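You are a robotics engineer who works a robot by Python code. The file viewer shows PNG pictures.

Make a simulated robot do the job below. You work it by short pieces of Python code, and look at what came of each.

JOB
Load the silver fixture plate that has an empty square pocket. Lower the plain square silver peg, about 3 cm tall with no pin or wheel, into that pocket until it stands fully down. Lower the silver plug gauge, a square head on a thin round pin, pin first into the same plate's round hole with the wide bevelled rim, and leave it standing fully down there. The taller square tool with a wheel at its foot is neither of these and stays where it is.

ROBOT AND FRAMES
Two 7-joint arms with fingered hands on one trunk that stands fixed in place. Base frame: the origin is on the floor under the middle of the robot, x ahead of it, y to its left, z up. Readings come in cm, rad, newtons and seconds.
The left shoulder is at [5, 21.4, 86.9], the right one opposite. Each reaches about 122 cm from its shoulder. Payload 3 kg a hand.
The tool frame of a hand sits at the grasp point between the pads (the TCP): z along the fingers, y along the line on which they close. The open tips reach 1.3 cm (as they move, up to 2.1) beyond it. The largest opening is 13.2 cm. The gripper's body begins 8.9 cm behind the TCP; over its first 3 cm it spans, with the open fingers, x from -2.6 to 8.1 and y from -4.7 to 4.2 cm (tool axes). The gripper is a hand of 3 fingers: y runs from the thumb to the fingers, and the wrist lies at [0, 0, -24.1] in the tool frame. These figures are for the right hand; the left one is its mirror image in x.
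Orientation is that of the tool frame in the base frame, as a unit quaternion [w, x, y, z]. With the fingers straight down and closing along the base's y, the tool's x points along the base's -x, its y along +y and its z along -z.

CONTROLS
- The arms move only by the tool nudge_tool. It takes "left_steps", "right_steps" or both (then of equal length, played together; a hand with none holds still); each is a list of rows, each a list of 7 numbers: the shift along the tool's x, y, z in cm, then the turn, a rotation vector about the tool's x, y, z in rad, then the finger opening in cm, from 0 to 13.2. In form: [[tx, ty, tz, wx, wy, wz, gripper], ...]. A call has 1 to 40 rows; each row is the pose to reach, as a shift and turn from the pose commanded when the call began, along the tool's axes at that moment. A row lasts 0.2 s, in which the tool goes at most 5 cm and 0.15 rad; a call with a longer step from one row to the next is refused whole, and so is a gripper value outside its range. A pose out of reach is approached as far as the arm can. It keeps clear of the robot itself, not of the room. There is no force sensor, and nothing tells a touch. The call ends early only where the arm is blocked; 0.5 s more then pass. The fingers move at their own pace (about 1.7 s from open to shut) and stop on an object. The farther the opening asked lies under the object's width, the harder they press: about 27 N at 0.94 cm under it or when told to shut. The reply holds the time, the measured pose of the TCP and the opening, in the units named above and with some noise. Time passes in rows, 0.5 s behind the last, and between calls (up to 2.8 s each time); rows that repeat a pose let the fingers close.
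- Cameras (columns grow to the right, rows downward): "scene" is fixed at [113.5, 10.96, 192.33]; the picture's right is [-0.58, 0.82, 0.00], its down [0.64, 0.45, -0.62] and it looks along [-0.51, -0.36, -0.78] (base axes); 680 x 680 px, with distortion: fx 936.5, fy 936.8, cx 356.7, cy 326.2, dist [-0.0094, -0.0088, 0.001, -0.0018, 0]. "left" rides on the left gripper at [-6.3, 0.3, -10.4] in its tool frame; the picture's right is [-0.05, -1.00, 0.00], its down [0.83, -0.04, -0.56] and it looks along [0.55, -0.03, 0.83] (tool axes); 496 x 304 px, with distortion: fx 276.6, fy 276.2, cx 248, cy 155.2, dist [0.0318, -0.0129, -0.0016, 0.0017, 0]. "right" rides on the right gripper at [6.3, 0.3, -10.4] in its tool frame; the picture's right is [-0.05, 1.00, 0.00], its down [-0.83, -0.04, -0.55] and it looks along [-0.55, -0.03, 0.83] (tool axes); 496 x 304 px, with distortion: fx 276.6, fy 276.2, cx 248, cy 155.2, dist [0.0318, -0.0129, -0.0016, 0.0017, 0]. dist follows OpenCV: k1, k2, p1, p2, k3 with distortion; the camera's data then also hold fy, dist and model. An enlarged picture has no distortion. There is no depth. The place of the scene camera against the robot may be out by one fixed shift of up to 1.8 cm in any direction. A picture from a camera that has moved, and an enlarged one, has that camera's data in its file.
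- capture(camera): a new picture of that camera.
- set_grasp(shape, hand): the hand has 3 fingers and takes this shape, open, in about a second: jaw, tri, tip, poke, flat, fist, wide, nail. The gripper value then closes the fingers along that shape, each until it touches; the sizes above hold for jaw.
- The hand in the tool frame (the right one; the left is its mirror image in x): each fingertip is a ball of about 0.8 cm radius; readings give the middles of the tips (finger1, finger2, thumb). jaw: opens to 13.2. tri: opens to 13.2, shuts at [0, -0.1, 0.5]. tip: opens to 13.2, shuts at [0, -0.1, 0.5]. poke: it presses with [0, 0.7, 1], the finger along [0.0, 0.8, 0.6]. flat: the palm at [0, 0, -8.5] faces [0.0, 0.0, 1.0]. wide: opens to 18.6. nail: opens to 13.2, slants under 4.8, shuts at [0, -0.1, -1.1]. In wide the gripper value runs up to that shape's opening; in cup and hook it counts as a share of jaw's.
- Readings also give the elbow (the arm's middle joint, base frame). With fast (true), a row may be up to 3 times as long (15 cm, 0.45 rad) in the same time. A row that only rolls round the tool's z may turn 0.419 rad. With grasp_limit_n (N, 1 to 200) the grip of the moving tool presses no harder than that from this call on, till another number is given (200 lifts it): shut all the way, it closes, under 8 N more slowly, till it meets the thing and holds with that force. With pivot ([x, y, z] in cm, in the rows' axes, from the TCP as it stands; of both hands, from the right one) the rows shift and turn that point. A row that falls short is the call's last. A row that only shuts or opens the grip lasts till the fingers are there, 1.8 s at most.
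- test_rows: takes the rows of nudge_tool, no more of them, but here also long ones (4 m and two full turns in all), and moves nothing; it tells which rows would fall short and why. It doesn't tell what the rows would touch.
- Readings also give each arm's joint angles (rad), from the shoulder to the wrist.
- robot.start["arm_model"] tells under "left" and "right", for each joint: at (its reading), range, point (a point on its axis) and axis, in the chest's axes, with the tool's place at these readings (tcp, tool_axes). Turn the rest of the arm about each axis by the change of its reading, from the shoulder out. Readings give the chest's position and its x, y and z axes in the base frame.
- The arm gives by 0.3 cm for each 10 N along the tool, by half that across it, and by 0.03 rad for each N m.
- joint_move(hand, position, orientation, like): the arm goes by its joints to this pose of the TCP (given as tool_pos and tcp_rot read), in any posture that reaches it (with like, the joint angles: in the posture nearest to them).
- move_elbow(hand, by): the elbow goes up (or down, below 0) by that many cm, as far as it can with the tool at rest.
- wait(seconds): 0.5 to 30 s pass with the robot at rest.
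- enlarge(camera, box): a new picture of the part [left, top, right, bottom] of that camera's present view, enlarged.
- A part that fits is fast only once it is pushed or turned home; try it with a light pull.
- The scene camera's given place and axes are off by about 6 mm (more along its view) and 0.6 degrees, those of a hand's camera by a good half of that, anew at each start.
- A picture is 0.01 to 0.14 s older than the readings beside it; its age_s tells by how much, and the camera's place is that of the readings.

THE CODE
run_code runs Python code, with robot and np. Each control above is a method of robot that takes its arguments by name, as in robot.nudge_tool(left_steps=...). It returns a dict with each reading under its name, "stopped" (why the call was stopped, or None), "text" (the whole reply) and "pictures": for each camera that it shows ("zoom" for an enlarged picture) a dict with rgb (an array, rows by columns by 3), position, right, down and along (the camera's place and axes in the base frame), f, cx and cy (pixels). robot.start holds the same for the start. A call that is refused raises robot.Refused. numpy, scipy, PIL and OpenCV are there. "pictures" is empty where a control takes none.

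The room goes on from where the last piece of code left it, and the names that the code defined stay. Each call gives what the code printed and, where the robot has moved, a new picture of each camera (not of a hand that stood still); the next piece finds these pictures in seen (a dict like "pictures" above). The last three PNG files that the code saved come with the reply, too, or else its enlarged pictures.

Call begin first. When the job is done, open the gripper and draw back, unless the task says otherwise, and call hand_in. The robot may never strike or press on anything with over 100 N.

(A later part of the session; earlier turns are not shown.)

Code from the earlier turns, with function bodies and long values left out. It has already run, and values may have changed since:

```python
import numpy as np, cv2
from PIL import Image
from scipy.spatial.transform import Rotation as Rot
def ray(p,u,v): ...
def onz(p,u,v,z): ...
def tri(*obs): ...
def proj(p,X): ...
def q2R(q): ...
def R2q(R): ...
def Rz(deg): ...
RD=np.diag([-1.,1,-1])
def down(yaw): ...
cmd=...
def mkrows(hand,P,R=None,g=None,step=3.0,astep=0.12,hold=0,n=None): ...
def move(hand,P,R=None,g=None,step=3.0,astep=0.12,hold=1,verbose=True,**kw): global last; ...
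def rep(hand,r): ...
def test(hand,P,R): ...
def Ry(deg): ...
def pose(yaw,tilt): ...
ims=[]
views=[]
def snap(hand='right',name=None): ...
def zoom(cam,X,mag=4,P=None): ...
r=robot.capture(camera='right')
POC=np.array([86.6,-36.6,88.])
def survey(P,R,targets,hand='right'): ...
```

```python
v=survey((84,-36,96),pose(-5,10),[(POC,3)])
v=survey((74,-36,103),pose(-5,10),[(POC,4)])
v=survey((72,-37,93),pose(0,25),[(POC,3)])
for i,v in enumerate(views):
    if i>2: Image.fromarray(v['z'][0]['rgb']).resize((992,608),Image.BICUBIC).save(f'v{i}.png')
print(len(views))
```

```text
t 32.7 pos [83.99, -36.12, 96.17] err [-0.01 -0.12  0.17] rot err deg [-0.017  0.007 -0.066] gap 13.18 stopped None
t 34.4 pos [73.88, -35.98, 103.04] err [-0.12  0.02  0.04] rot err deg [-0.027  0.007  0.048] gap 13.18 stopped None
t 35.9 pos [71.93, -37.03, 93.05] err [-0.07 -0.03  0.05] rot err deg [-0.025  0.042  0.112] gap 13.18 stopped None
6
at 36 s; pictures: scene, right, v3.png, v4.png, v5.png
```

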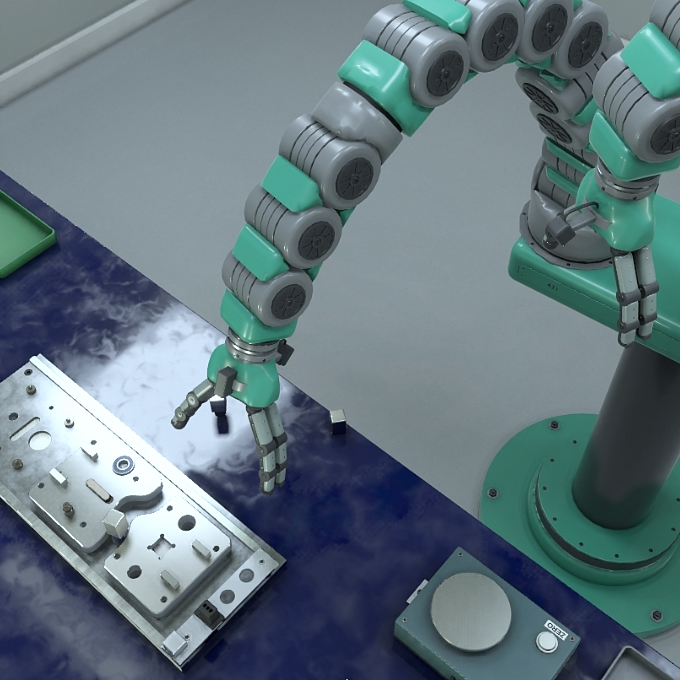

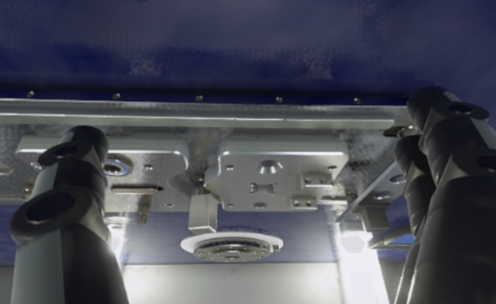

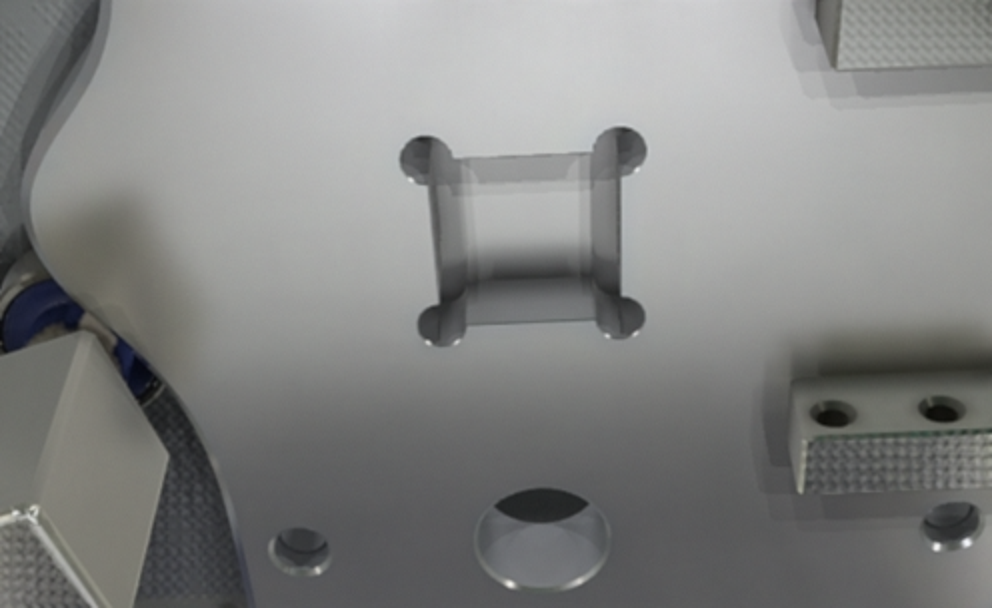

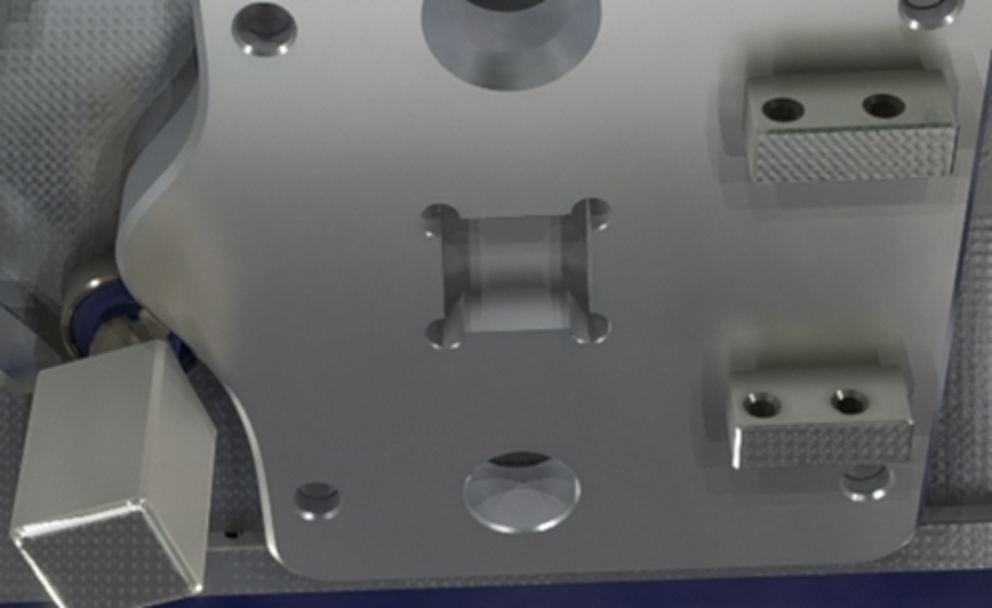

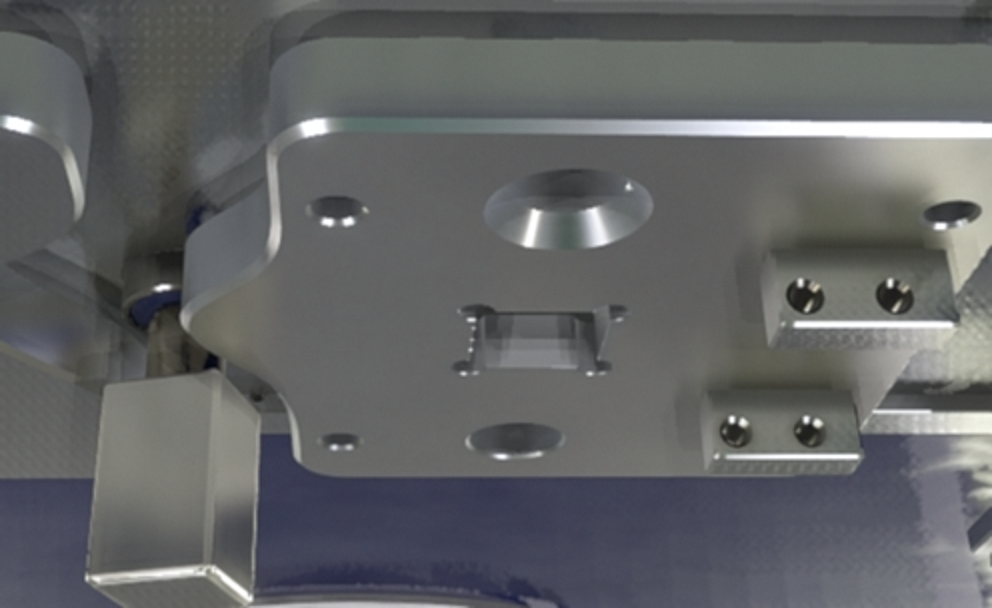

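```python
from scipy.optimize import least_squares
clk=[
dict(dNL=(441,227),dNR=(604,220),dFL=(451,347),dFR=(601,342),plain=(534,509),hFL=(325,518),hFR=(883,498),hNL=(242,14),b1a=(814,100),b1b=(925,96),b2a=(780,423),b2b=(872,420)),
dict(bev=(224,127),hNL=(72,257),dNL=(344,303),dNR=(452,227),dFR=(550,307),dFL=(441,377),plain=(634,452),hFL=(484,540),hFR=(934,282),b1a=(479,65),b2a=(736,293),b2b=(815,246)),
dict(dNL=(585,209),dNR=(708,289),dFR=(601,384),dFL=(482,314),plain=(400,486),hFL=(215,392),b1a=(967,309),b2a=(687,532),b2b=(751,567)),
dict(dNL=(425,159),dNR=(621,151),dFL=(442,325),dFR=(620,317),plain=(542,539),hFL=(299,552),hFR=(951,526),b2a=(833,414),b2b=(941,409)),
dict(dNL=(438,219),dNR=(590,213),dFL=(445,333),dFR=(590,328),plain=(521,492),hFL=(317,500),hFR=(866,482),hNL=(264,29),b1a=(783,109),b1b=(884,105),b2a=(761,405),b2b=(849,402)),
dict(bev=(568,208),hNL=(337,211),dNL=(474,312),dNR=(611,312),dFL=(467,369),dFR=(596,369),plain=(515,440),hFL=(340,441),b1a=(805,296),b1b=(895,296),b2a=(735,431),b2b=(809,431))]
obs=[]
for i,d in enumerate(clk):
    z=views[i]['z'][0];H,W=z['rgb'].shape[:2]
    for k,(u,v) in d.items(): obs.append((i,z,k,(u+.5)*W/992-.5,(v+.5)*H/608-.5))
for v in views:
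    Rm=q2R(v['r']['right_tcp_rot']);p=np.array(v['r']['right_tool_pos'])
    for z in (v['full'],v['z'][0]):
        print(Rm.T@(z['position']-p),Rm.T@z['along'],Rm.T@z['right'])
def camR(p):
    M=np.stack([p['right'],p['down'],p['along']],1);U,_,Vt=np.linalg.svd(M);return U@Vt
def corr(p,m,dv=None):
    C=camR(p);q=dict(p)
    pos=np.array(p['position'])+C@m[:3];C2=C@Rot.from_rotvec(m[3:6]).as_matrix()
    if dv is not None:
        pos=pos+dv[:3];C2=Rot.from_rotvec(dv[3:]).as_matrix()@C2
    q['position']=pos;q['right'],q['down'],q['along']=C2.T
    return q
def BA(obs,nv,m0=np.zeros(6)):
    names=sorted({o[2] for o in obs})
    X0=np.array([tri(*[(o[1],o[3],o[4]) for o in obs if o[2]==n])[0] for n in names])
    def f(x):
        m=x[:6];dv=x[6:6+6*nv].reshape(nv,6);X=x[6+6*nv:].reshape(-1,3);res=[];cache={}
        for i,z,k,u,v in obs:
            if id(z) not in cache: cache[id(z)]=corr(z,m,dv[i])
            q=cache[id(z)];d=X[names.index(k)]-q['position'];w=d@q['along']
            res+=[(q['f']*(d@q['right'])/w+q['cx']-u)/0.6,(q['f']*(d@q['down'])/w+q['cy']-v)/0.6]
        return np.r_[res,m[:3]/0.25,m[3:]/0.005,(dv[:,:3]/0.04).ravel(),(dv[:,3:]/0.0015).ravel()]
    s=least_squares(f,np.r_[m0,np.zeros(6*nv),X0.ravel()],loss='soft_l1')
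    cov=np.linalg.inv(s.jac.T@s.jac);sd=np.sqrt(np.diag(cov))
    print('rms',np.sqrt(np.mean(s.fun[:2*len(obs)]**2))*0.6,'m',s.x[:3],np.degrees(s.x[3:6]),'sd',sd[:3],np.degrees(sd[3:6]))
    print(s.x[6:6+6*nv].reshape(nv,6)*[1,1,1,57.3,57.3,57.3])
    P=dict(zip(names,s.x[6+6*nv:].reshape(-1,3)))
    for n,sd_ in zip(names,sd[6+6*nv:].reshape(-1,3)):print(n,P[n],sd_)
    return s.x[:6],P,s.x[6:6+6*nv].reshape(nv,6)
mR,PT,dv=BA(obs,6)
```

```text
[  6.145   0.393 -10.325] [-0.556 -0.026  0.831] [-0.051  0.999 -0.003]
[  6.145   0.393 -10.325] [-0.556 -0.026  0.831] [-0.051  0.999 -0.003]
[  6.394   0.393 -10.325] [-0.555 -0.031  0.832] [-0.052  0.999  0.002]
[  6.394   0.393 -10.325] [-0.555 -0.031  0.832] [-0.052  0.999  0.002]
[  6.058   0.461 -10.328] [-0.554 -0.028  0.832] [-0.052  0.999 -0.001]
[  6.058   0.461 -10.328] [-0.554 -0.028  0.832] [-0.052  0.999 -0.001]
[  6.295   0.474 -10.279] [-0.553 -0.029  0.832] [-0.051  0.999  0.001]
[  6.295   0.474 -10.279] [-0.553 -0.029  0.832] [-0.051  0.999  0.001]
[  6.152   0.271 -10.223] [-0.554 -0.028  0.832] [-0.052  0.999 -0.001]
[  6.152   0.271 -10.223] [-0.554 -0.028  0.832] [-0.052  0.999 -0.001]
[  6.152   0.446 -10.242] [-0.556 -0.028  0.831] [-0.05   0.999 -0.   ]
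[  6.152   0.446 -10.242] [-0.556 -0.028  0.831] [-0.05   0.999 -0.   ]
rms 0.31792752831958965 m [-0.131 -0.029  0.044] [-0.098  0.062 -0.001] sd [0.097 0.157 0.189] [0.167 0.222 0.223]
[[-0.066 -0.001 -0.069 -0.008  0.071 -0.008]
 [-0.01   0.021 -0.006  0.03   0.02  -0.015]
 [-0.022  0.015  0.026  0.028 -0.022  0.101]
 [ 0.028 -0.06  -0.005 -0.012 -0.021 -0.016]
 [ 0.033  0.071  0.033  0.035 -0.048  0.05 ]
 [ 0.017 -0.057 -0.002 -0.011 -0.003 -0.121]]
b1a [ 82.365 -32.709  90.079] [0.065 0.068 0.198]
b1b [ 82.493 -31.492  90.063] [0.071 0.07  0.199]
b2a [ 87.306 -33.125  90.048] [0.065 0.066 0.201]
b2b [ 87.404 -31.935  90.066] [0.066 0.066 0.202]
bev [ 81.05  -35.834  89.306] [0.07  0.071 0.194]
dFL [ 85.984 -37.298  89.362] [0.065 0.068 0.199]
dFR [ 86.175 -35.332  89.355] [0.064 0.066 0.2  ]
dNL [ 84.021 -37.123  89.341] [0.064 0.068 0.197]
dNR [ 84.2   -35.14   89.356] [0.063 0.067 0.198]
hFL [ 88.964 -39.588  89.35 ] [0.074 0.072 0.202]
hFR [ 89.719 -31.599  89.364] [0.076 0.069 0.206]
hNL [ 80.827 -38.82   89.342] [0.073 0.073 0.194]
plain [ 89.225 -36.601  89.339] [0.071 0.068 0.202]
at 36 s; pictures: none, as the robot has not moved
```

```python
for i in range(8):
    r=robot.wait(seconds=0.5);p=robot.capture(camera='right')['pictures']['right']
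    Rm=q2R(r['right_tcp_rot']);e=Rot.from_matrix(Rm@cmd['right'][1].T).as_rotvec()
    print(r['clock'],r['right_tool_pos'],np.degrees(e),p['position'],p['along'],r['right_joint angles'])
for i in range(3):
    p=robot.capture(camera='right')['pictures']['right'];print(p['position'])
```

```text
36.4 [71.94, -37.04, 93.06] [-0.025  0.042  0.112] [ 62.04 -36.61  99.75] [ 0.854 -0.027 -0.519] [0.225, 0.185, 0.065, 0.394, 0.04, 0.195, -1.918]
36.9 [71.94, -37.04, 93.07] [-0.025  0.042  0.112] [ 62.04 -36.61  99.75] [ 0.854 -0.026 -0.519] [0.225, 0.185, 0.065, 0.394, 0.04, 0.195, -1.918]
37.4 [71.95, -37.05, 93.08] [-0.025  0.042  0.112] [ 62.05 -36.61  99.76] [ 0.855 -0.027 -0.519] [0.225, 0.185, 0.065, 0.394, 0.04, 0.195, -1.918]
38.0 [71.95, -37.05, 93.09] [-0.025  0.042  0.112] [ 62.05 -36.61  99.77] [ 0.855 -0.027 -0.519] [0.225, 0.185, 0.065, 0.394, 0.04, 0.195, -1.918]
38.5 [71.95, -37.05, 93.08] [-0.025  0.042  0.112] [ 62.05 -36.61  99.76] [ 0.855 -0.027 -0.519] [0.225, 0.185, 0.065, 0.394, 0.04, 0.195, -1.918]
39.0 [71.94, -37.04, 93.07] [-0.025  0.042  0.112] [ 62.04 -36.61  99.75] [ 0.854 -0.027 -0.519] [0.225, 0.185, 0.065, 0.394, 0.04, 0.195, -1.918]
39.5 [71.94, -37.04, 93.07] [-0.025  0.042  0.112] [ 62.04 -36.61  99.76] [ 0.855 -0.027 -0.519] [0.225, 0.185, 0.065, 0.394, 0.04, 0.195, -1.918]
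40.0 [71.95, -37.05, 93.08] [-0.025  0.042  0.112] [ 62.05 -36.61  99.76] [ 0.855 -0.027 -0.519] [0.225, 0.185, 0.065, 0.394, 0.04, 0.195, -1.918]
[ 62.05 -36.61  99.76]
[ 62.05 -36.61  99.76]
[ 62.05 -36.61  99.76]
at 40 s; pictures: scene
```

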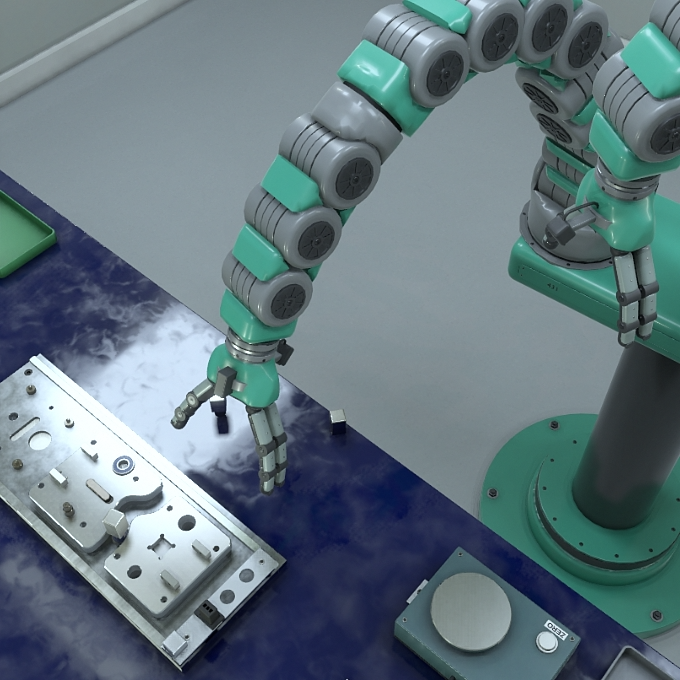

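```python
PEG=np.array([57.8,-30.0,88.2]);GAU=np.array([65,-44.6,89.])
move('right',(70,-36,99),pose(0,14))
v=survey((57,-29,95),pose(-45,14),[(PEG,3),(GAU,4)])
v=survey((56,-30,95),pose(0,14),[(PEG,3)])
v=survey((56.5,-31.2,95),pose(45,14),[(PEG,3)])
for i in (6,7,8):
    Image.fromarray(views[i]['z'][0]['rgb']).resize((992,608),Image.BICUBIC).save(f'v{i}.png')
print(len(views))
```

```text
t 41.0 pos [69.99, -36.08, 98.97] err [-0.01 -0.08 -0.03] rot err deg [-0.114 -0.022 -0.014] gap 13.18 stopped None
t 43.1 pos [57.11, -29.08, 94.92] err [ 0.11 -0.08 -0.08] rot err deg [ 0.057 -0.32   0.122] gap 13.18 stopped None
t 45.2 pos [55.99, -30.06, 94.89] err [-0.01 -0.06 -0.11] rot err deg [-0.014 -0.25   0.114] gap 13.18 stopped None
t 47.3 pos [56.73, -31.14, 95.13] err [0.23 0.06 0.13] rot err deg [ 0.046 -0.046  0.169] gap 13.18 stopped None
9
at 47 s; pictures: scene, right, v6.png, v7.png, v8.png
```

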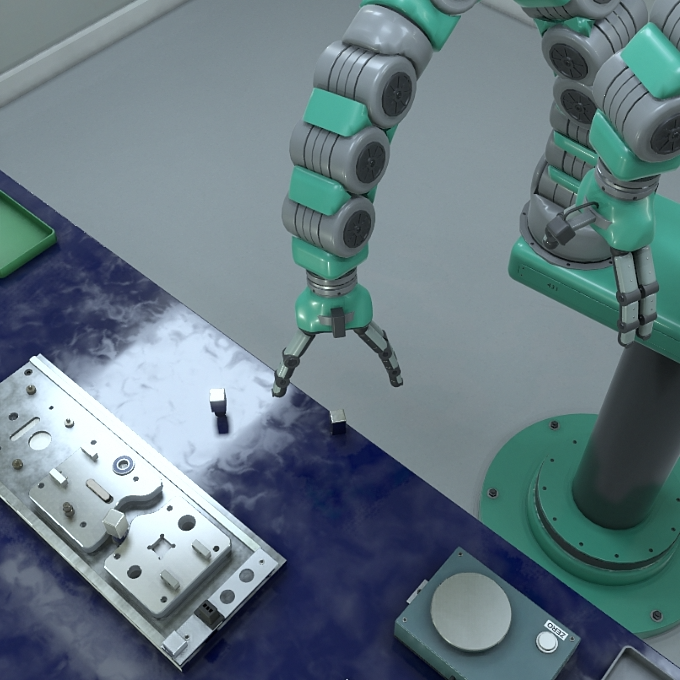

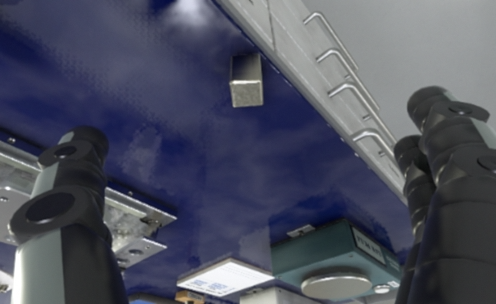

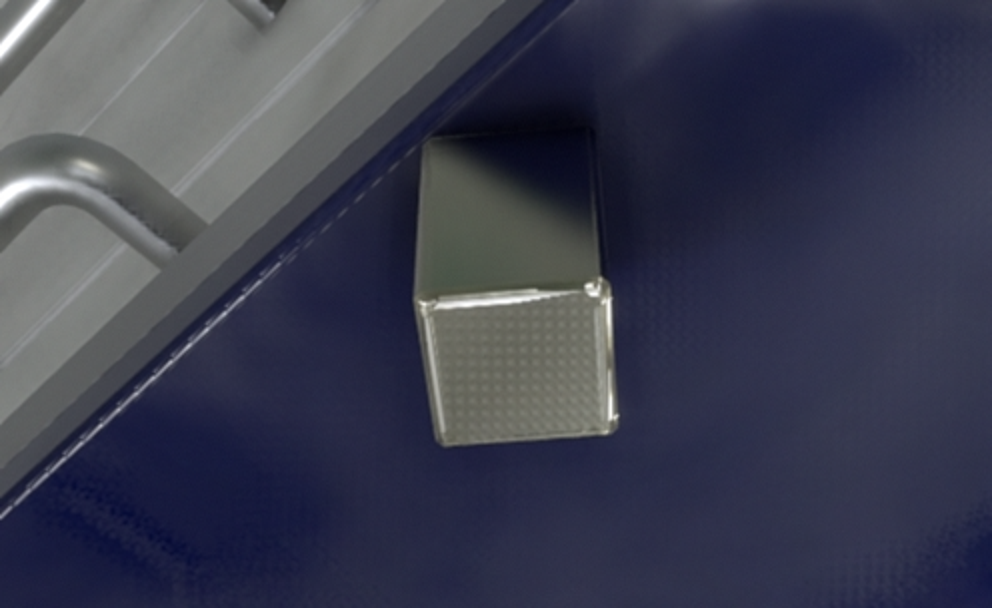

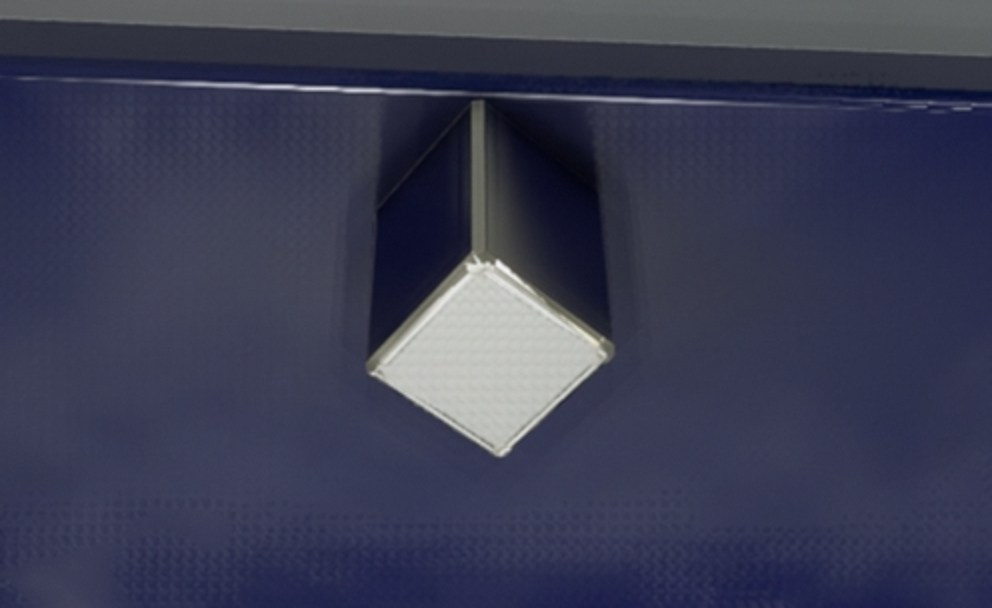

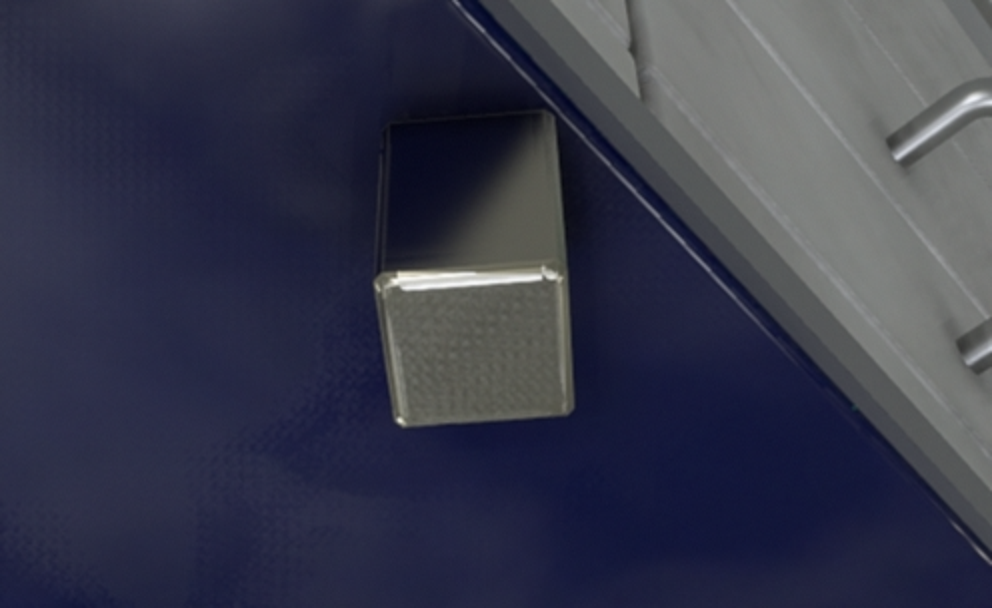

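```python
from scipy.spatial import ConvexHull
from scipy.ndimage import map_coordinates, gaussian_filter
import itertools
def boxverts(w,h,c):
    V=[]
    for sx,sy,sz in itertools.product((-1,1),repeat=3):
        a=np.array([w/2,w/2,h/2])
        for k in range(3):
            b=a-c;b[k]=a[k];V.append(b*[sx,sy,sz])
    return np.array(V)
def pj(q,X):
    d=np.atleast_2d(X)-q['position'];w=d@q['along']
    return np.stack([q['f']*(d@q['right'])/w+q['cx'],q['f']*(d@q['down'])/w+q['cy']],1)
def hulldist(uv,pts):
    h=ConvexHull(uv);return (pts@h.equations[:,:2].T+h.equations[:,2]).max(1)
def un(z,pts,s=2):
    H,W=z['rgb'].shape[:2];pts=np.array(pts,float)
    return np.stack([(pts[:,0]+.5)*W/(496*s)-.5,(pts[:,1]+.5)*H/(304*s)-.5],1)
sil={6:[(423,148),(414,296),(416,312),(436,436),(448,446),(608,434),(619,422),(611,292),(604,260),(595,137),(434,139),(586,128)],
7:[(478,99),(378,212),(367,364),(380,382),(490,454),(510,453),(606,365),(613,342),(598,192),(385,201),(590,185)],
8:[(392,125),(545,110),(556,120),(568,266),(574,404),(564,415),(406,427),(393,416),(375,292),(374,278),(384,134)]}
def f(x):
    V=boxverts(x[4],x[5],x[6])@Rz(x[3]).T+x[:3];res=[]
    for j,(i,p) in enumerate(sil.items()):
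        z=corr(views[i]['z'][0],mR,np.r_[x[7+3*j:10+3*j],0,0,0]);res+=list(hulldist(pj(z,V),un(z,p))/0.5)
    return np.r_[res,x[7:]/0.06,(x[6]-0.08)/0.03]
s=least_squares(f,np.r_[57.8,-30,87.8,45,1.9,3,0.08,np.zeros(9)]);print(s.x,s.fun)
print(np.sqrt(np.diag(np.linalg.inv(s.jac.T@s.jac))))
pegfit=s.x.copy()
def overlay(z,polys,s=2,name='o.png',col=(255,0,0)):
    im=np.array(Image.fromarray(z['rgb']).resize((z['rgb'].shape[1]*s,z['rgb'].shape[0]*s),Image.BICUBIC))
    for k,p in enumerate(polys):
        c_=col
        if isinstance(p,tuple):p,c_=p
        cv2.polylines(im,[np.round(((p+.5)*s-.5)*16).astype(np.int32)],True,c_,1,cv2.LINE_AA,4)
    if name:Image.fromarray(im).save(name)
    return im
def hullpoly(uv): return uv[ConvexHull(uv).vertices]
ims=[]
for j,i in enumerate(sil):
    x=s.x;z=corr(views[i]['z'][0],mR,np.r_[x[7+3*j:10+3*j],0,0,0]);V=boxverts(x[4],x[5],x[6])@Rz(x[3]).T+x[:3]
    ims.append(overlay(z,[hullpoly(pj(z,V))],name=None)[50:500,320:680])
Image.fromarray(np.hstack(ims)).save('o.png')
Image.fromarray(views[6]['z'][1]['rgb']).resize((992,608),Image.BICUBIC).save('g.png')
```

```text
[ 58.074 -30.19   87.363  47.055   1.962   3.252   0.112  -0.026   0.005
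   0.055   0.025   0.001   0.001   0.001  -0.006  -0.056] [ 0.434  0.002 -0.573 -0.552 -0.73   0.336  1.991  1.794 -2.663 -1.299
  0.256 -1.311  2.756 -1.208 -0.175 -0.156  0.426  0.023  1.039 -0.852
 -0.778 -0.872 -1.18  -1.028  1.356  1.702  0.815 -0.862 -0.755 -0.158
  2.002  0.677  0.813 -1.367 -0.427  0.078  0.918  0.416  0.022  0.012
  0.01  -0.1   -0.929  1.075]
[0.059 0.035 0.097 0.187 0.012 0.029 0.007 0.038 0.054 0.043 0.04  0.035
 0.042 0.037 0.054 0.043]
at 47 s; pictures: o.png, g.png
```

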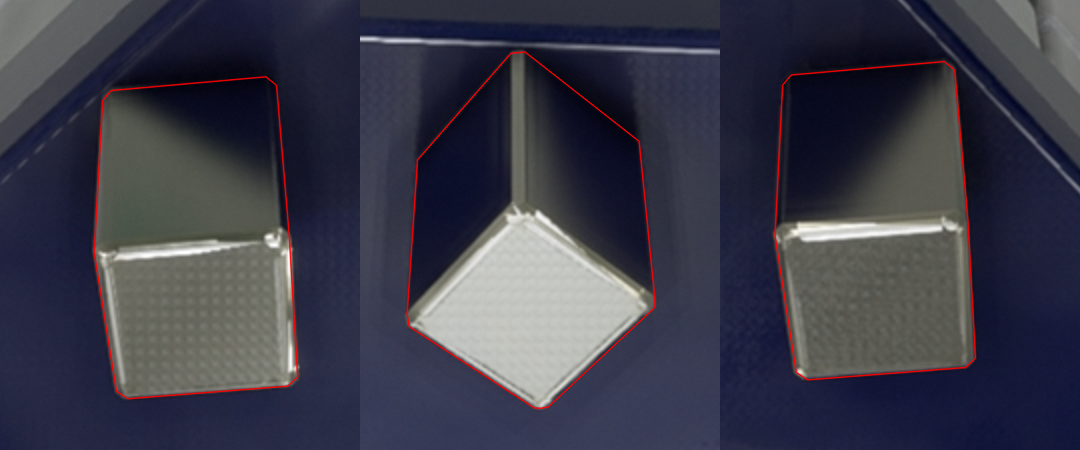

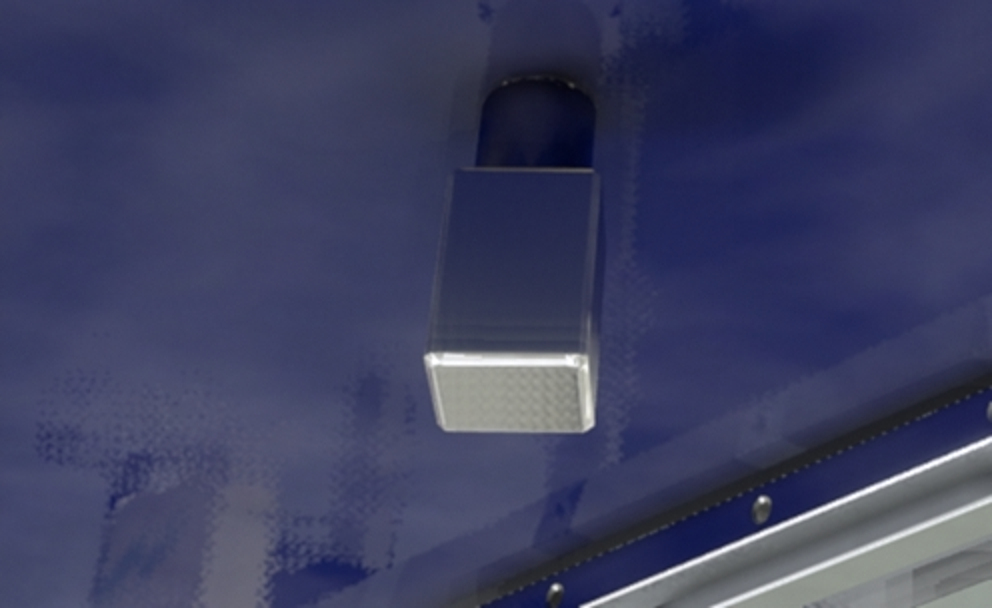

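```python
def cz(i): return corr(views[i]['z'][0],mR,dv[i])
def T(*a): 
    return tri(*[(cz(i),*un(cz(i),[p])[0]) for i,p in a])
print('wheel top',T((4,(139,503)),(5,(211,570)),(2,(195,328)),(0,(118,530))))
print('wheel top',T((4,(14,535)),(5,(87,578)),(2,(27,284))))
print('wheel top',T((4,(200,592)),(5,(252,602)),(2,(162,445))))
print('wheel bot',T((4,(162,340)),(5,(218,370)),(2,(228,150))))
print('blk1',T((4,(756,132)),(5,(785,326)),(0,(788,125))))
print('blk2',T((4,(737,428)),(5,(715,457)),(0,(755,447))))
# rectified views of the pocket
pc=np.mean([PT[k] for k in ('dNL','dNR','dFL','dFR')],0)
d=PT['plain']-PT['bev'];d2=PT['hFL']-PT['hNL'];d3=PT['hFR']-PT['hFL']
print(pc,np.degrees(np.arctan2(d[1],d[0])),np.degrees(np.arctan2(d2[1],d2[0])),np.degrees(np.arctan2(d3[1],d3[0]))-90)
PYAW=-5.4
def rect(z,c,yaw,half=1.6,res=0.005):
    g=np.arange(-half,half+1e-9,res);A,B=np.meshgrid(g,g,indexing='ij')
    X=np.stack([A,B,0*A],-1).reshape(-1,3)@Rz(yaw).T+c
    uv=pj(z,X).reshape(len(g),len(g),2).astype(np.float32)
    return cv2.remap(z['rgb'],uv[...,0],uv[...,1],cv2.INTER_CUBIC)
ims=[rect(cz(i),pc,PYAW) for i in range(4)]
for im in ims:
    for t in (120,520):
        im[t,::8]=(255,0,0);im[::8,t]=(255,0,0)
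Image.fromarray(np.vstack([np.hstack(ims[:2]),np.hstack(ims[2:])])).save('o.png')
```

```text
wheel top (array([ 85.462, -41.125,  92.56 ]), [0.029762543325726247, 0.08098951166899539, 0.026696040792959074, 0.033866903186540856])
wheel top (array([ 85.797, -42.854,  92.552]), [0.0030974558191771387, 0.05812376050963049, 0.06107075322966763])
wheel top (array([ 87.202, -40.729,  92.548]), [0.014204777598390022, 0.021431840472401396, 0.016754216873793165])
wheel bot (array([ 85.423, -41.096,  89.484]), [0.01617260023284001, 0.007843679858888473, 0.023579881859119058])
blk1 (array([ 82.333, -33.054,  90.517]), [0.03247803692013472, 0.027431209201916686, 0.011001797695319317])
blk2 (array([ 87.262, -33.498,  90.489]), [0.004826139523406309, 0.013618883046005729, 0.00888240460903417])
[ 85.095 -36.223  89.354] -5.3603537592990325 -5.391587239871522 -5.398912809872542
at 47 s; pictures: o.png
```

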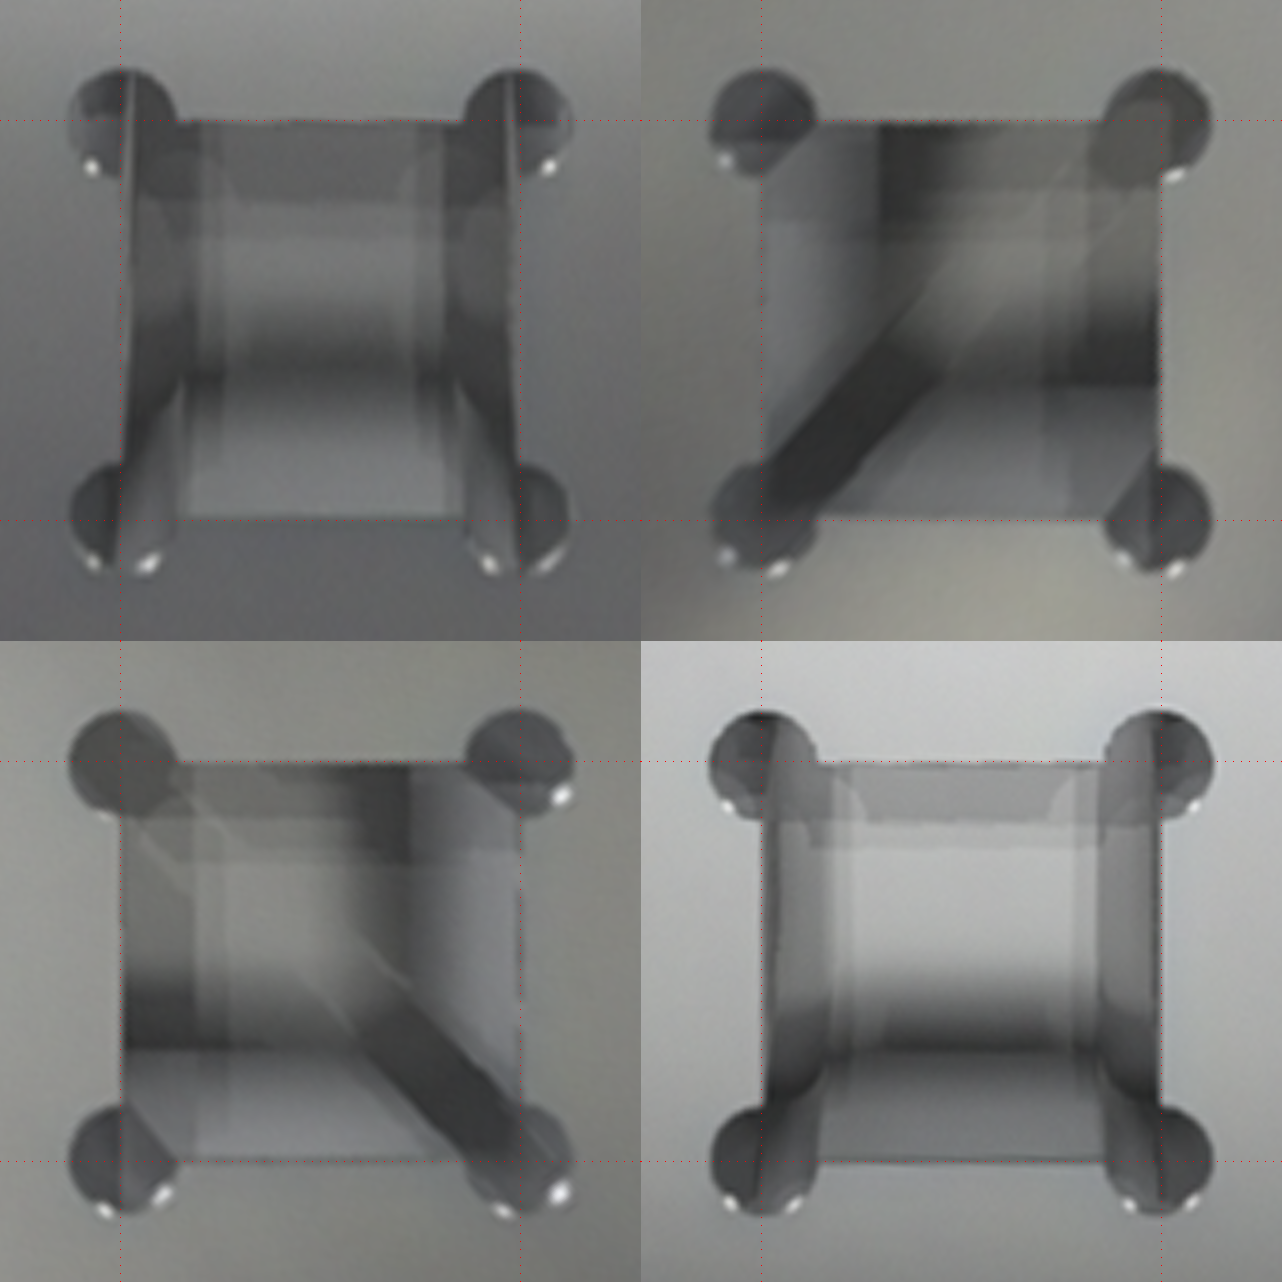

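```python
TILT=13
Rg=pose(pegfit[3]-90,TILT)
G=np.array([pegfit[0],pegfit[1],pegfit[2]-pegfit[5]/2+2.4])
Pg=G-Rg@np.array([0,-0.03,0.45])
print(Pg)
r=move('right',Pg+[0,0,6],Rg,4.0,hold=3)
r=move('right',Pg+[0,0,2.6],Rg,4.0,step=1,hold=3)
print(r['right_fingertips'])
def circ3(c,r,n=40,N=None):
    t=np.linspace(0,2*np.pi,n,endpoint=False)
    if N is None:return c+r*np.stack([np.cos(t),np.sin(t),0*t],1)
    N=N/np.linalg.norm(N);a=np.cross(N,[0.3,0.5,0.8]);a/=np.linalg.norm(a);b=np.cross(N,a)
    return c+r*(np.outer(np.cos(t),a)+np.outer(np.sin(t),b))
CAMT=np.mean([q2R(v['r']['right_tcp_rot']).T@(v['full']['position']-v['r']['right_tool_pos']) for v in views],0)
CAMR=Rot.from_matrix([q2R(v['r']['right_tcp_rot']).T@camR(v['full']) for v in views]).mean().as_matrix()
print(CAMT,CAMR)
def toolcam(z):
    q=dict(z);q['position']=np.array([6.27,0.33,-10.35]);q['right'],q['down'],q['along']=CAMR.T
    return corr(q,mR)
z=robot.enlarge(camera='right',box=[124,40,372,192])['pictures']['zoom']
q=toolcam(z);zc=corr(z,mR)
V=boxverts(*pegfit[4:7])@Rz(pegfit[3]).T+pegfit[:3]
polys=[hullpoly(pj(zc,V))]+[(pj(q,circ3(np.array(t),0.8,N=np.array(t)-q['position'])),(0,255,0)) for t in r['right_fingertips']]
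overlay(z,polys);
```

```text
[ 58.02  -30.099  88.576]
t 50.6 pos [58.14, -30.1, 94.67] err [ 0.12  -0.001  0.094] rot err deg [-0.044  0.051 -0.066] gap 3.89 stopped None
t 52.1 pos [58.22, -30.13, 91.27] err [ 0.2   -0.031  0.094] rot err deg [-0.044  0.051 -0.066] gap 3.89 stopped None
[[1.2, 2.86, 0.52], [-1.18, 2.78, 0.47], [-0.02, -2.86, 0.43]]
[  6.237   0.402 -10.302] [[-0.052 -0.831 -0.554]
 [ 0.999 -0.043 -0.029]
 [-0.    -0.555  0.832]]
at 52 s; pictures: scene, right, o.png
```

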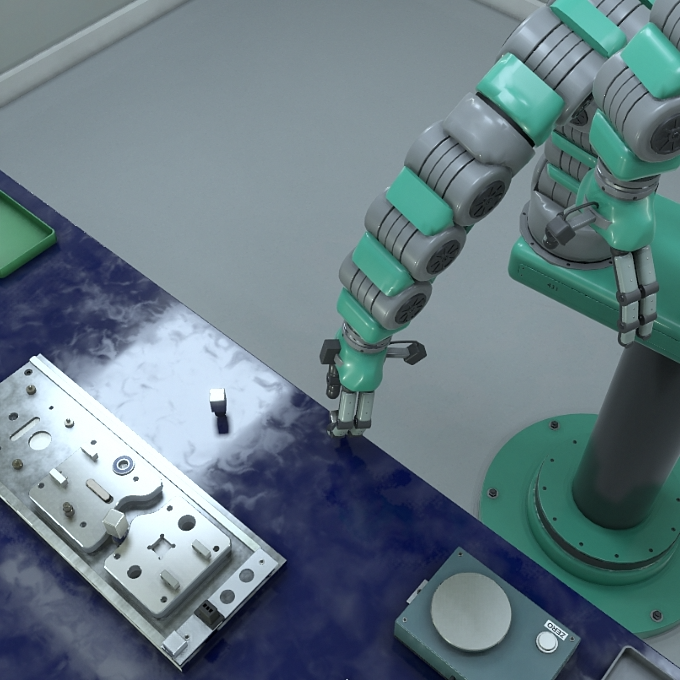

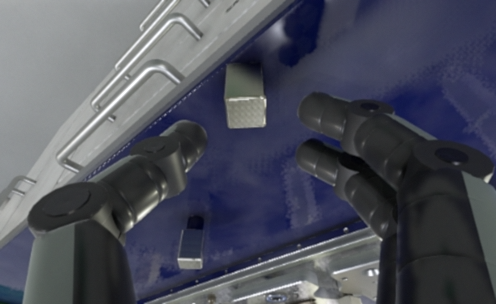

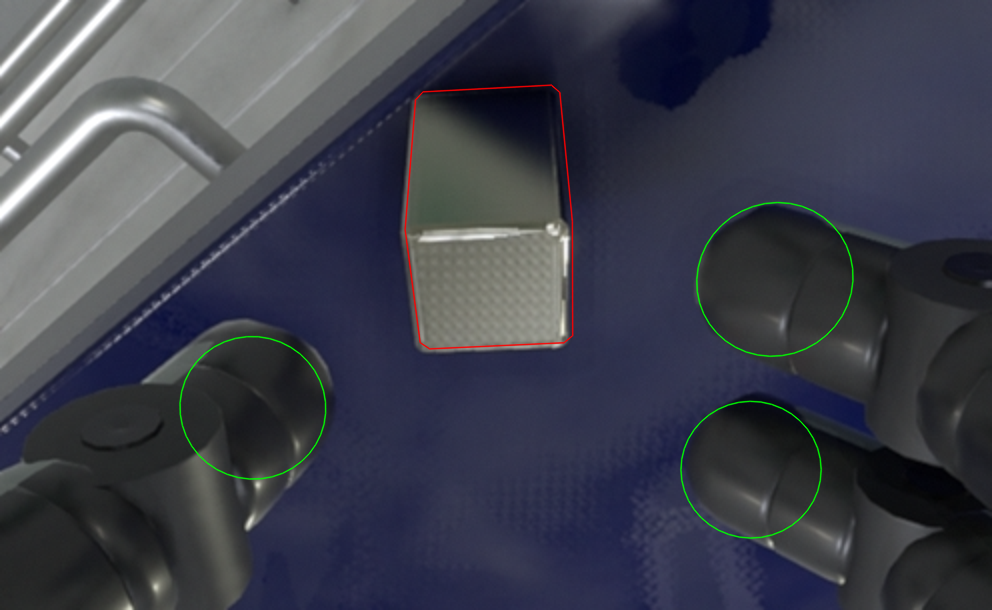

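```python
pts=un(z,[(414,100),(403,228),(405,250),(415,342),(428,352),(558,347),(569,335),(568,232),(565,200),(556,95),(424,93),(548,87)])
def f(x):
    V=boxverts(*pegfit[4:7])@Rz(pegfit[3]).T+pegfit[:3]+x
    return np.r_[hulldist(pj(zc,V),pts)/0.5,x[2]/0.06]
s=least_squares(f,np.zeros(3));print(s.x,s.fun)
# peg grasp point in tool frame through camera only
Gc=camR(zc).T@(G+s.x-zc['position']); Gt=q['position']+camR(q)@Gc
print('grasp point in tool',Gt,'expected',Rg.T@(G-cmd['right'][0]))
dW=Rg@(Gt-np.array([0,-0.03,0.45]));print(dW)
Pg2=cmd['right'][0]+dW;print(Pg2,Pg)
Pg2=(Pg2*0.7+0.3*(Pg-[0.16,-0.02,0.09]))
r=move('right',Pg2,Rg,4.0,step=0.6,hold=3)
z=robot.enlarge(camera='right',box=[124,40,372,192])['pictures']['zoom']
q=toolcam(z)
Vt=(boxverts(*pegfit[4:7])@Rz(pegfit[3]).T+pegfit[:3]-Pg)@Rg
overlay(z,[hullpoly(pj(q,Vt))]);
```

```text
[-0.015 -0.043  0.058] [ 0.312 -1.578 -1.61   0.959  0.661  1.569 -0.155 -0.601 -1.249 -0.172
  1.383  0.89   0.97 ]
grasp point in tool [ 0.628 -0.192  2.94 ] expected [ 0.585 -0.03   2.983]
[-0.148 -0.084 -2.567]
[ 57.872 -30.183  88.608] [ 58.02  -30.099  88.576]
t 53.8 pos [58.03, -30.22, 88.59] err [ 0.162 -0.068  0.018] rot err deg [-0.044  0.051 -0.066] gap 3.89 stopped None
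at 54 s; pictures: scene, right, o.png
```

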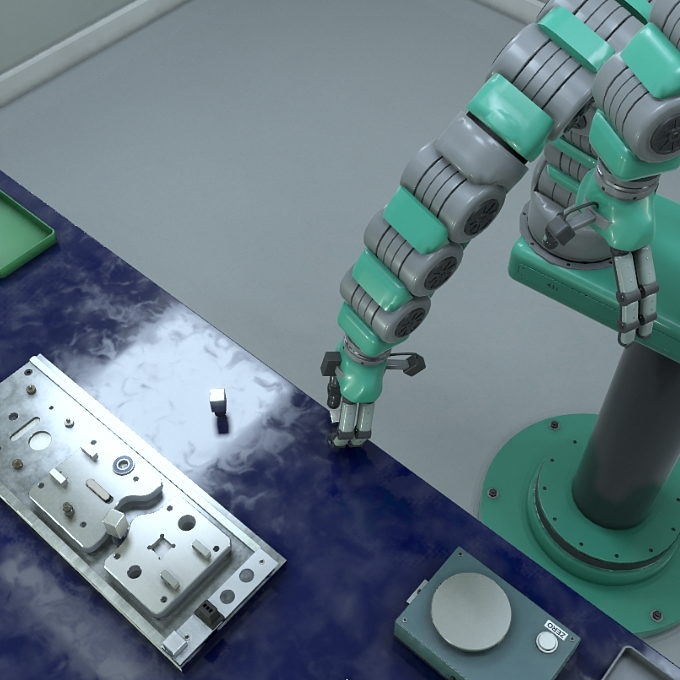

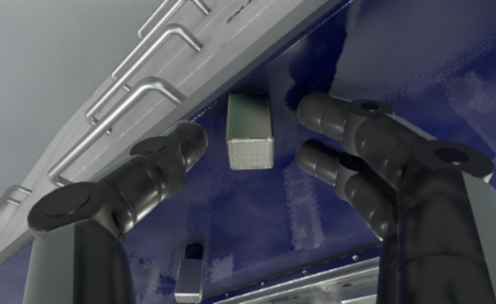

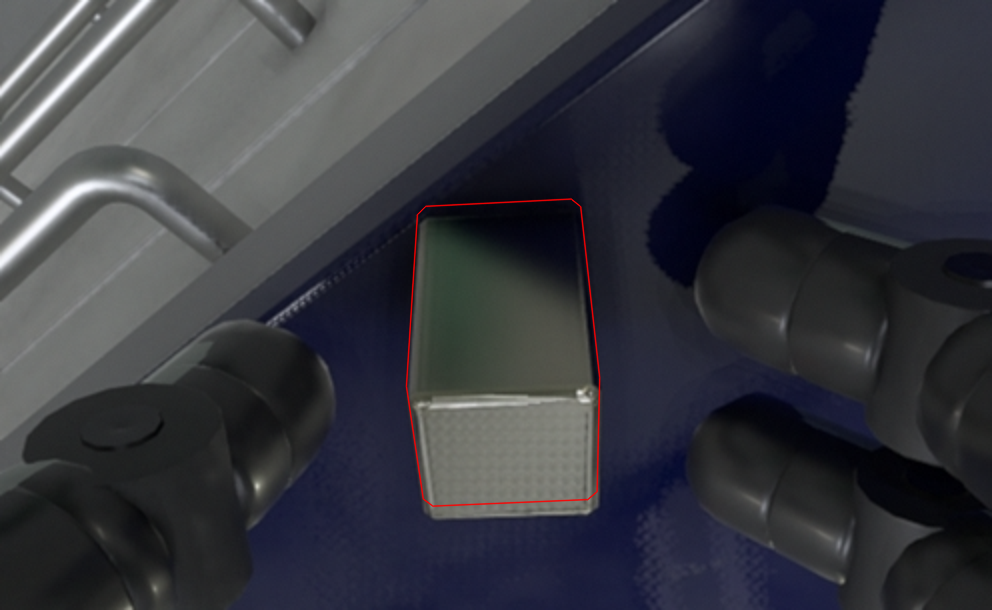

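```python
zG=z;rG=r
zc=corr(z,mR)
pts=un(z,[(420,226),(410,395),(412,415),(423,508),(436,519),(586,515),(598,503),(598,395),(594,350),(581,220),(430,219),(570,212)])
def f(x):
    V=boxverts(*pegfit[4:7])@Rz(pegfit[3]).T+pegfit[:3]+x
    return np.r_[hulldist(pj(zc,V),pts)/0.5,x[2]/0.06]
s=least_squares(f,np.zeros(3));print(s.x,s.fun)
Gc=camR(zc).T@(G+s.x-zc['position']); Gt=q['position']+camR(q)@Gc
print('grasp point in tool',Gt)
# left camera poses
pL=robot.start['pictures']['left'];RL0=q2R(robot.start['left_tcp_rot'])
CAMRL=RL0.T@camR(pL);CAMTL=np.array([-6.3,0.3,-10.4])
def leftpose(az,tilt):
    # fingers lean toward azimuth az, camera looks the same way
    return Rz(az)@Ry(-tilt)@np.diag([1.,-1,-1])
def leftfor(X,az,tilt,dist,elev):
    R=leftpose(az,tilt);cam=X-dist*np.array([np.cos(np.radians(az))*np.cos(np.radians(elev)),np.sin(np.radians(az))*np.cos(np.radians(elev)),-np.sin(np.radians(elev))])
    return cam-R@CAMTL,R
for X,az in [(G,-133),(G,-100),(G,-90),(pc,-95),(pc,-80),(pc,-65)]:
  for tilt in (15,30):
    P,R=leftfor(X,az,tilt,28,28)
    print(az,tilt,P,test('left',P,R).split('\n')[0])
```

```text
[ 0.079 -0.032 -0.036] [ 0.664 -2.171 -2.473  0.681 -0.025  2.236  0.179 -2.2   -1.58  -0.008
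  0.959  1.006 -0.602]
grasp point in tool [-0.157 -0.023  0.374]
-133 15 [ 69.168 -18.733  92.867] every row is in reach
-133 30 [ 67.887 -20.107  95.426] left hand would fall short: row 1 (row 1: joint 6 at its end (1 is at the shoulder); short by 4.8 cm and 0.192 rad; no clear posture reaches the last pose from here; it does with the tool turned by [-0.157, -0.157, 0.14] rad about the base axes)
-100 15 [ 61.138 -14.539  92.867] left hand would fall short: row 1 (row 1: joint 7 at its end (1 is at the shoulder); short by 4.3 cm and 0.262 rad; another posture of the arm reaches the last pose)
-100 30 [ 60.812 -16.389  95.426] left hand would fall short: row 1 (row 1: joint 7 at its end (1 is at the shoulder); short by 0.6 cm and 0.035 rad; another posture of the arm reaches the last pose)
-90 15 [ 58.374 -14.245  92.867] left hand would fall short: row 1 (row 1: joint 7 at its end (1 is at the shoulder); short by 4.9 cm and 0.349 rad; another posture of the arm reaches the last pose)
-90 30 [ 58.374 -16.124  95.426] left hand would fall short: row 1 (row 1: joint 7 at its end (1 is at the shoulder); short by 0.9 cm and 0.07 rad; another posture of the arm reaches the last pose)
-95 15 [ 86.784 -20.365  94.084] left hand would fall short: row 1 (row 1: joint 6 at its end (1 is at the shoulder); short by 21.0 cm and 0.803 rad; no clear posture reaches the last pose from here; it does with the tool turned by [-0.052, -0.506, 0.14] rad about the base axes)
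-95 30 [ 86.62  -22.236  96.642] left hand would fall short: row 1 (row 1: joint 6 at its end (1 is at the shoulder); short by 23.3 cm and 0.925 rad; no clear posture reaches the last pose from here; it does with the tool turned by [-0.035, -0.454, 0.262] rad about the base axes)
-80 15 [ 82.622 -20.468  94.084] left hand would fall short: row 1 (row 1: joint 6, 7 at its end (1 is at the shoulder); short by 14.7 cm and 0.681 rad; no clear posture reaches the last pose from here; it does with the tool turned by [0.035, -0.244, 0.07] rad about the base axes)
-80 30 [ 82.948 -22.318  96.642] left hand would fall short: row 1 (row 1: joint 7 at its end (1 is at the shoulder); short by 14.3 cm and 0.681 rad; no clear posture reaches the last pose from here; it does with the tool turned by [0.035, -0.227, 0.14] rad about the base axes)
-65 15 [ 78.628 -21.645  94.084] left hand would fall short: row 1 (row 1: joint 6, 7 at its end (1 is at the shoulder); short by 15.4 cm and 0.855 rad; no clear posture reaches the last pose from here; it does with the tool turned by [0.105, -0.227, 0.07] rad about the base axes)
-65 30 [ 79.422 -23.348  96.642] left hand would fall short: row 1 (row 1: joint 6, 7 at its end (1 is at the shoulder); short by 14.9 cm and 0.838 rad; another posture of the arm reaches the last pose)
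at 54 s; pictures: scene
```

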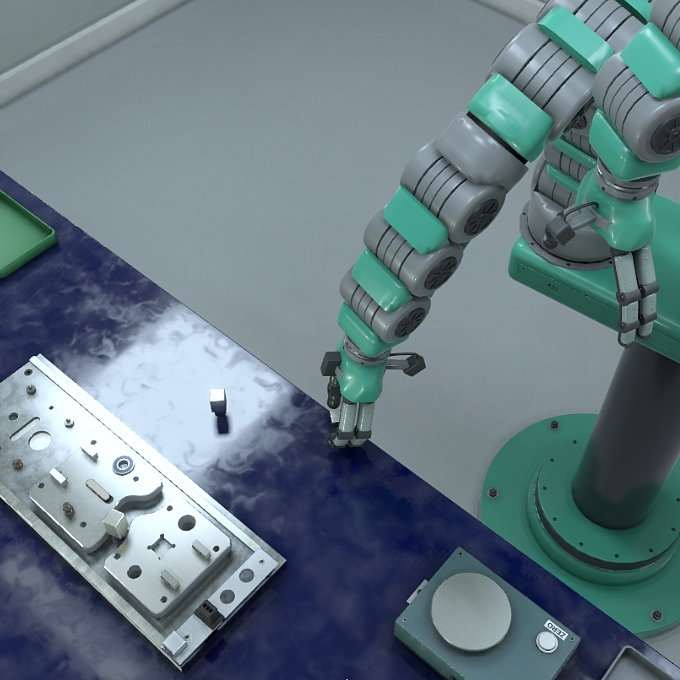

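```python
r=move('right',cmd['right'][0]+Rg@np.array([-0.15,0.0,-0.06]),Rg,2.8,hold=4)
zA=robot.enlarge(camera='right',box=[186,70,310,186])['pictures']['zoom']
print(r['right_fingertips'])
r=move('right',cmd['right'][0],Rg,0.0,hold=8,grasp_limit_n=7)
print(r['right_fingertips'])
zB=robot.enlarge(camera='right',box=[186,70,310,186])['pictures']['zoom']
Image.fromarray(np.vstack([zA['rgb'],zB['rgb']])).resize((992,1216),Image.BICUBIC).save('o.png')
print(zA['rgb'].shape)
```

```text
t 54.9 pos [58.04, -30.41, 88.79] err [ 0.074 -0.168  0.126] rot err deg [-0.044  0.051 -0.066] gap 2.76 stopped None
[[1.12, 2.28, 0.5], [-1.23, 2.17, 0.5], [0.06, -2.33, 0.49]]
t 57.3 pos [58.04, -30.41, 88.8] err [ 0.074 -0.168  0.136] rot err deg [-0.044  0.051 -0.066] gap 1.24 stopped None
[[1.19, 1.75, 0.58], [-1.15, 1.47, 0.44], [-0.06, -1.59, 0.45]]
(305, 496, 3)
at 57 s; pictures: scene, right, o.png
```

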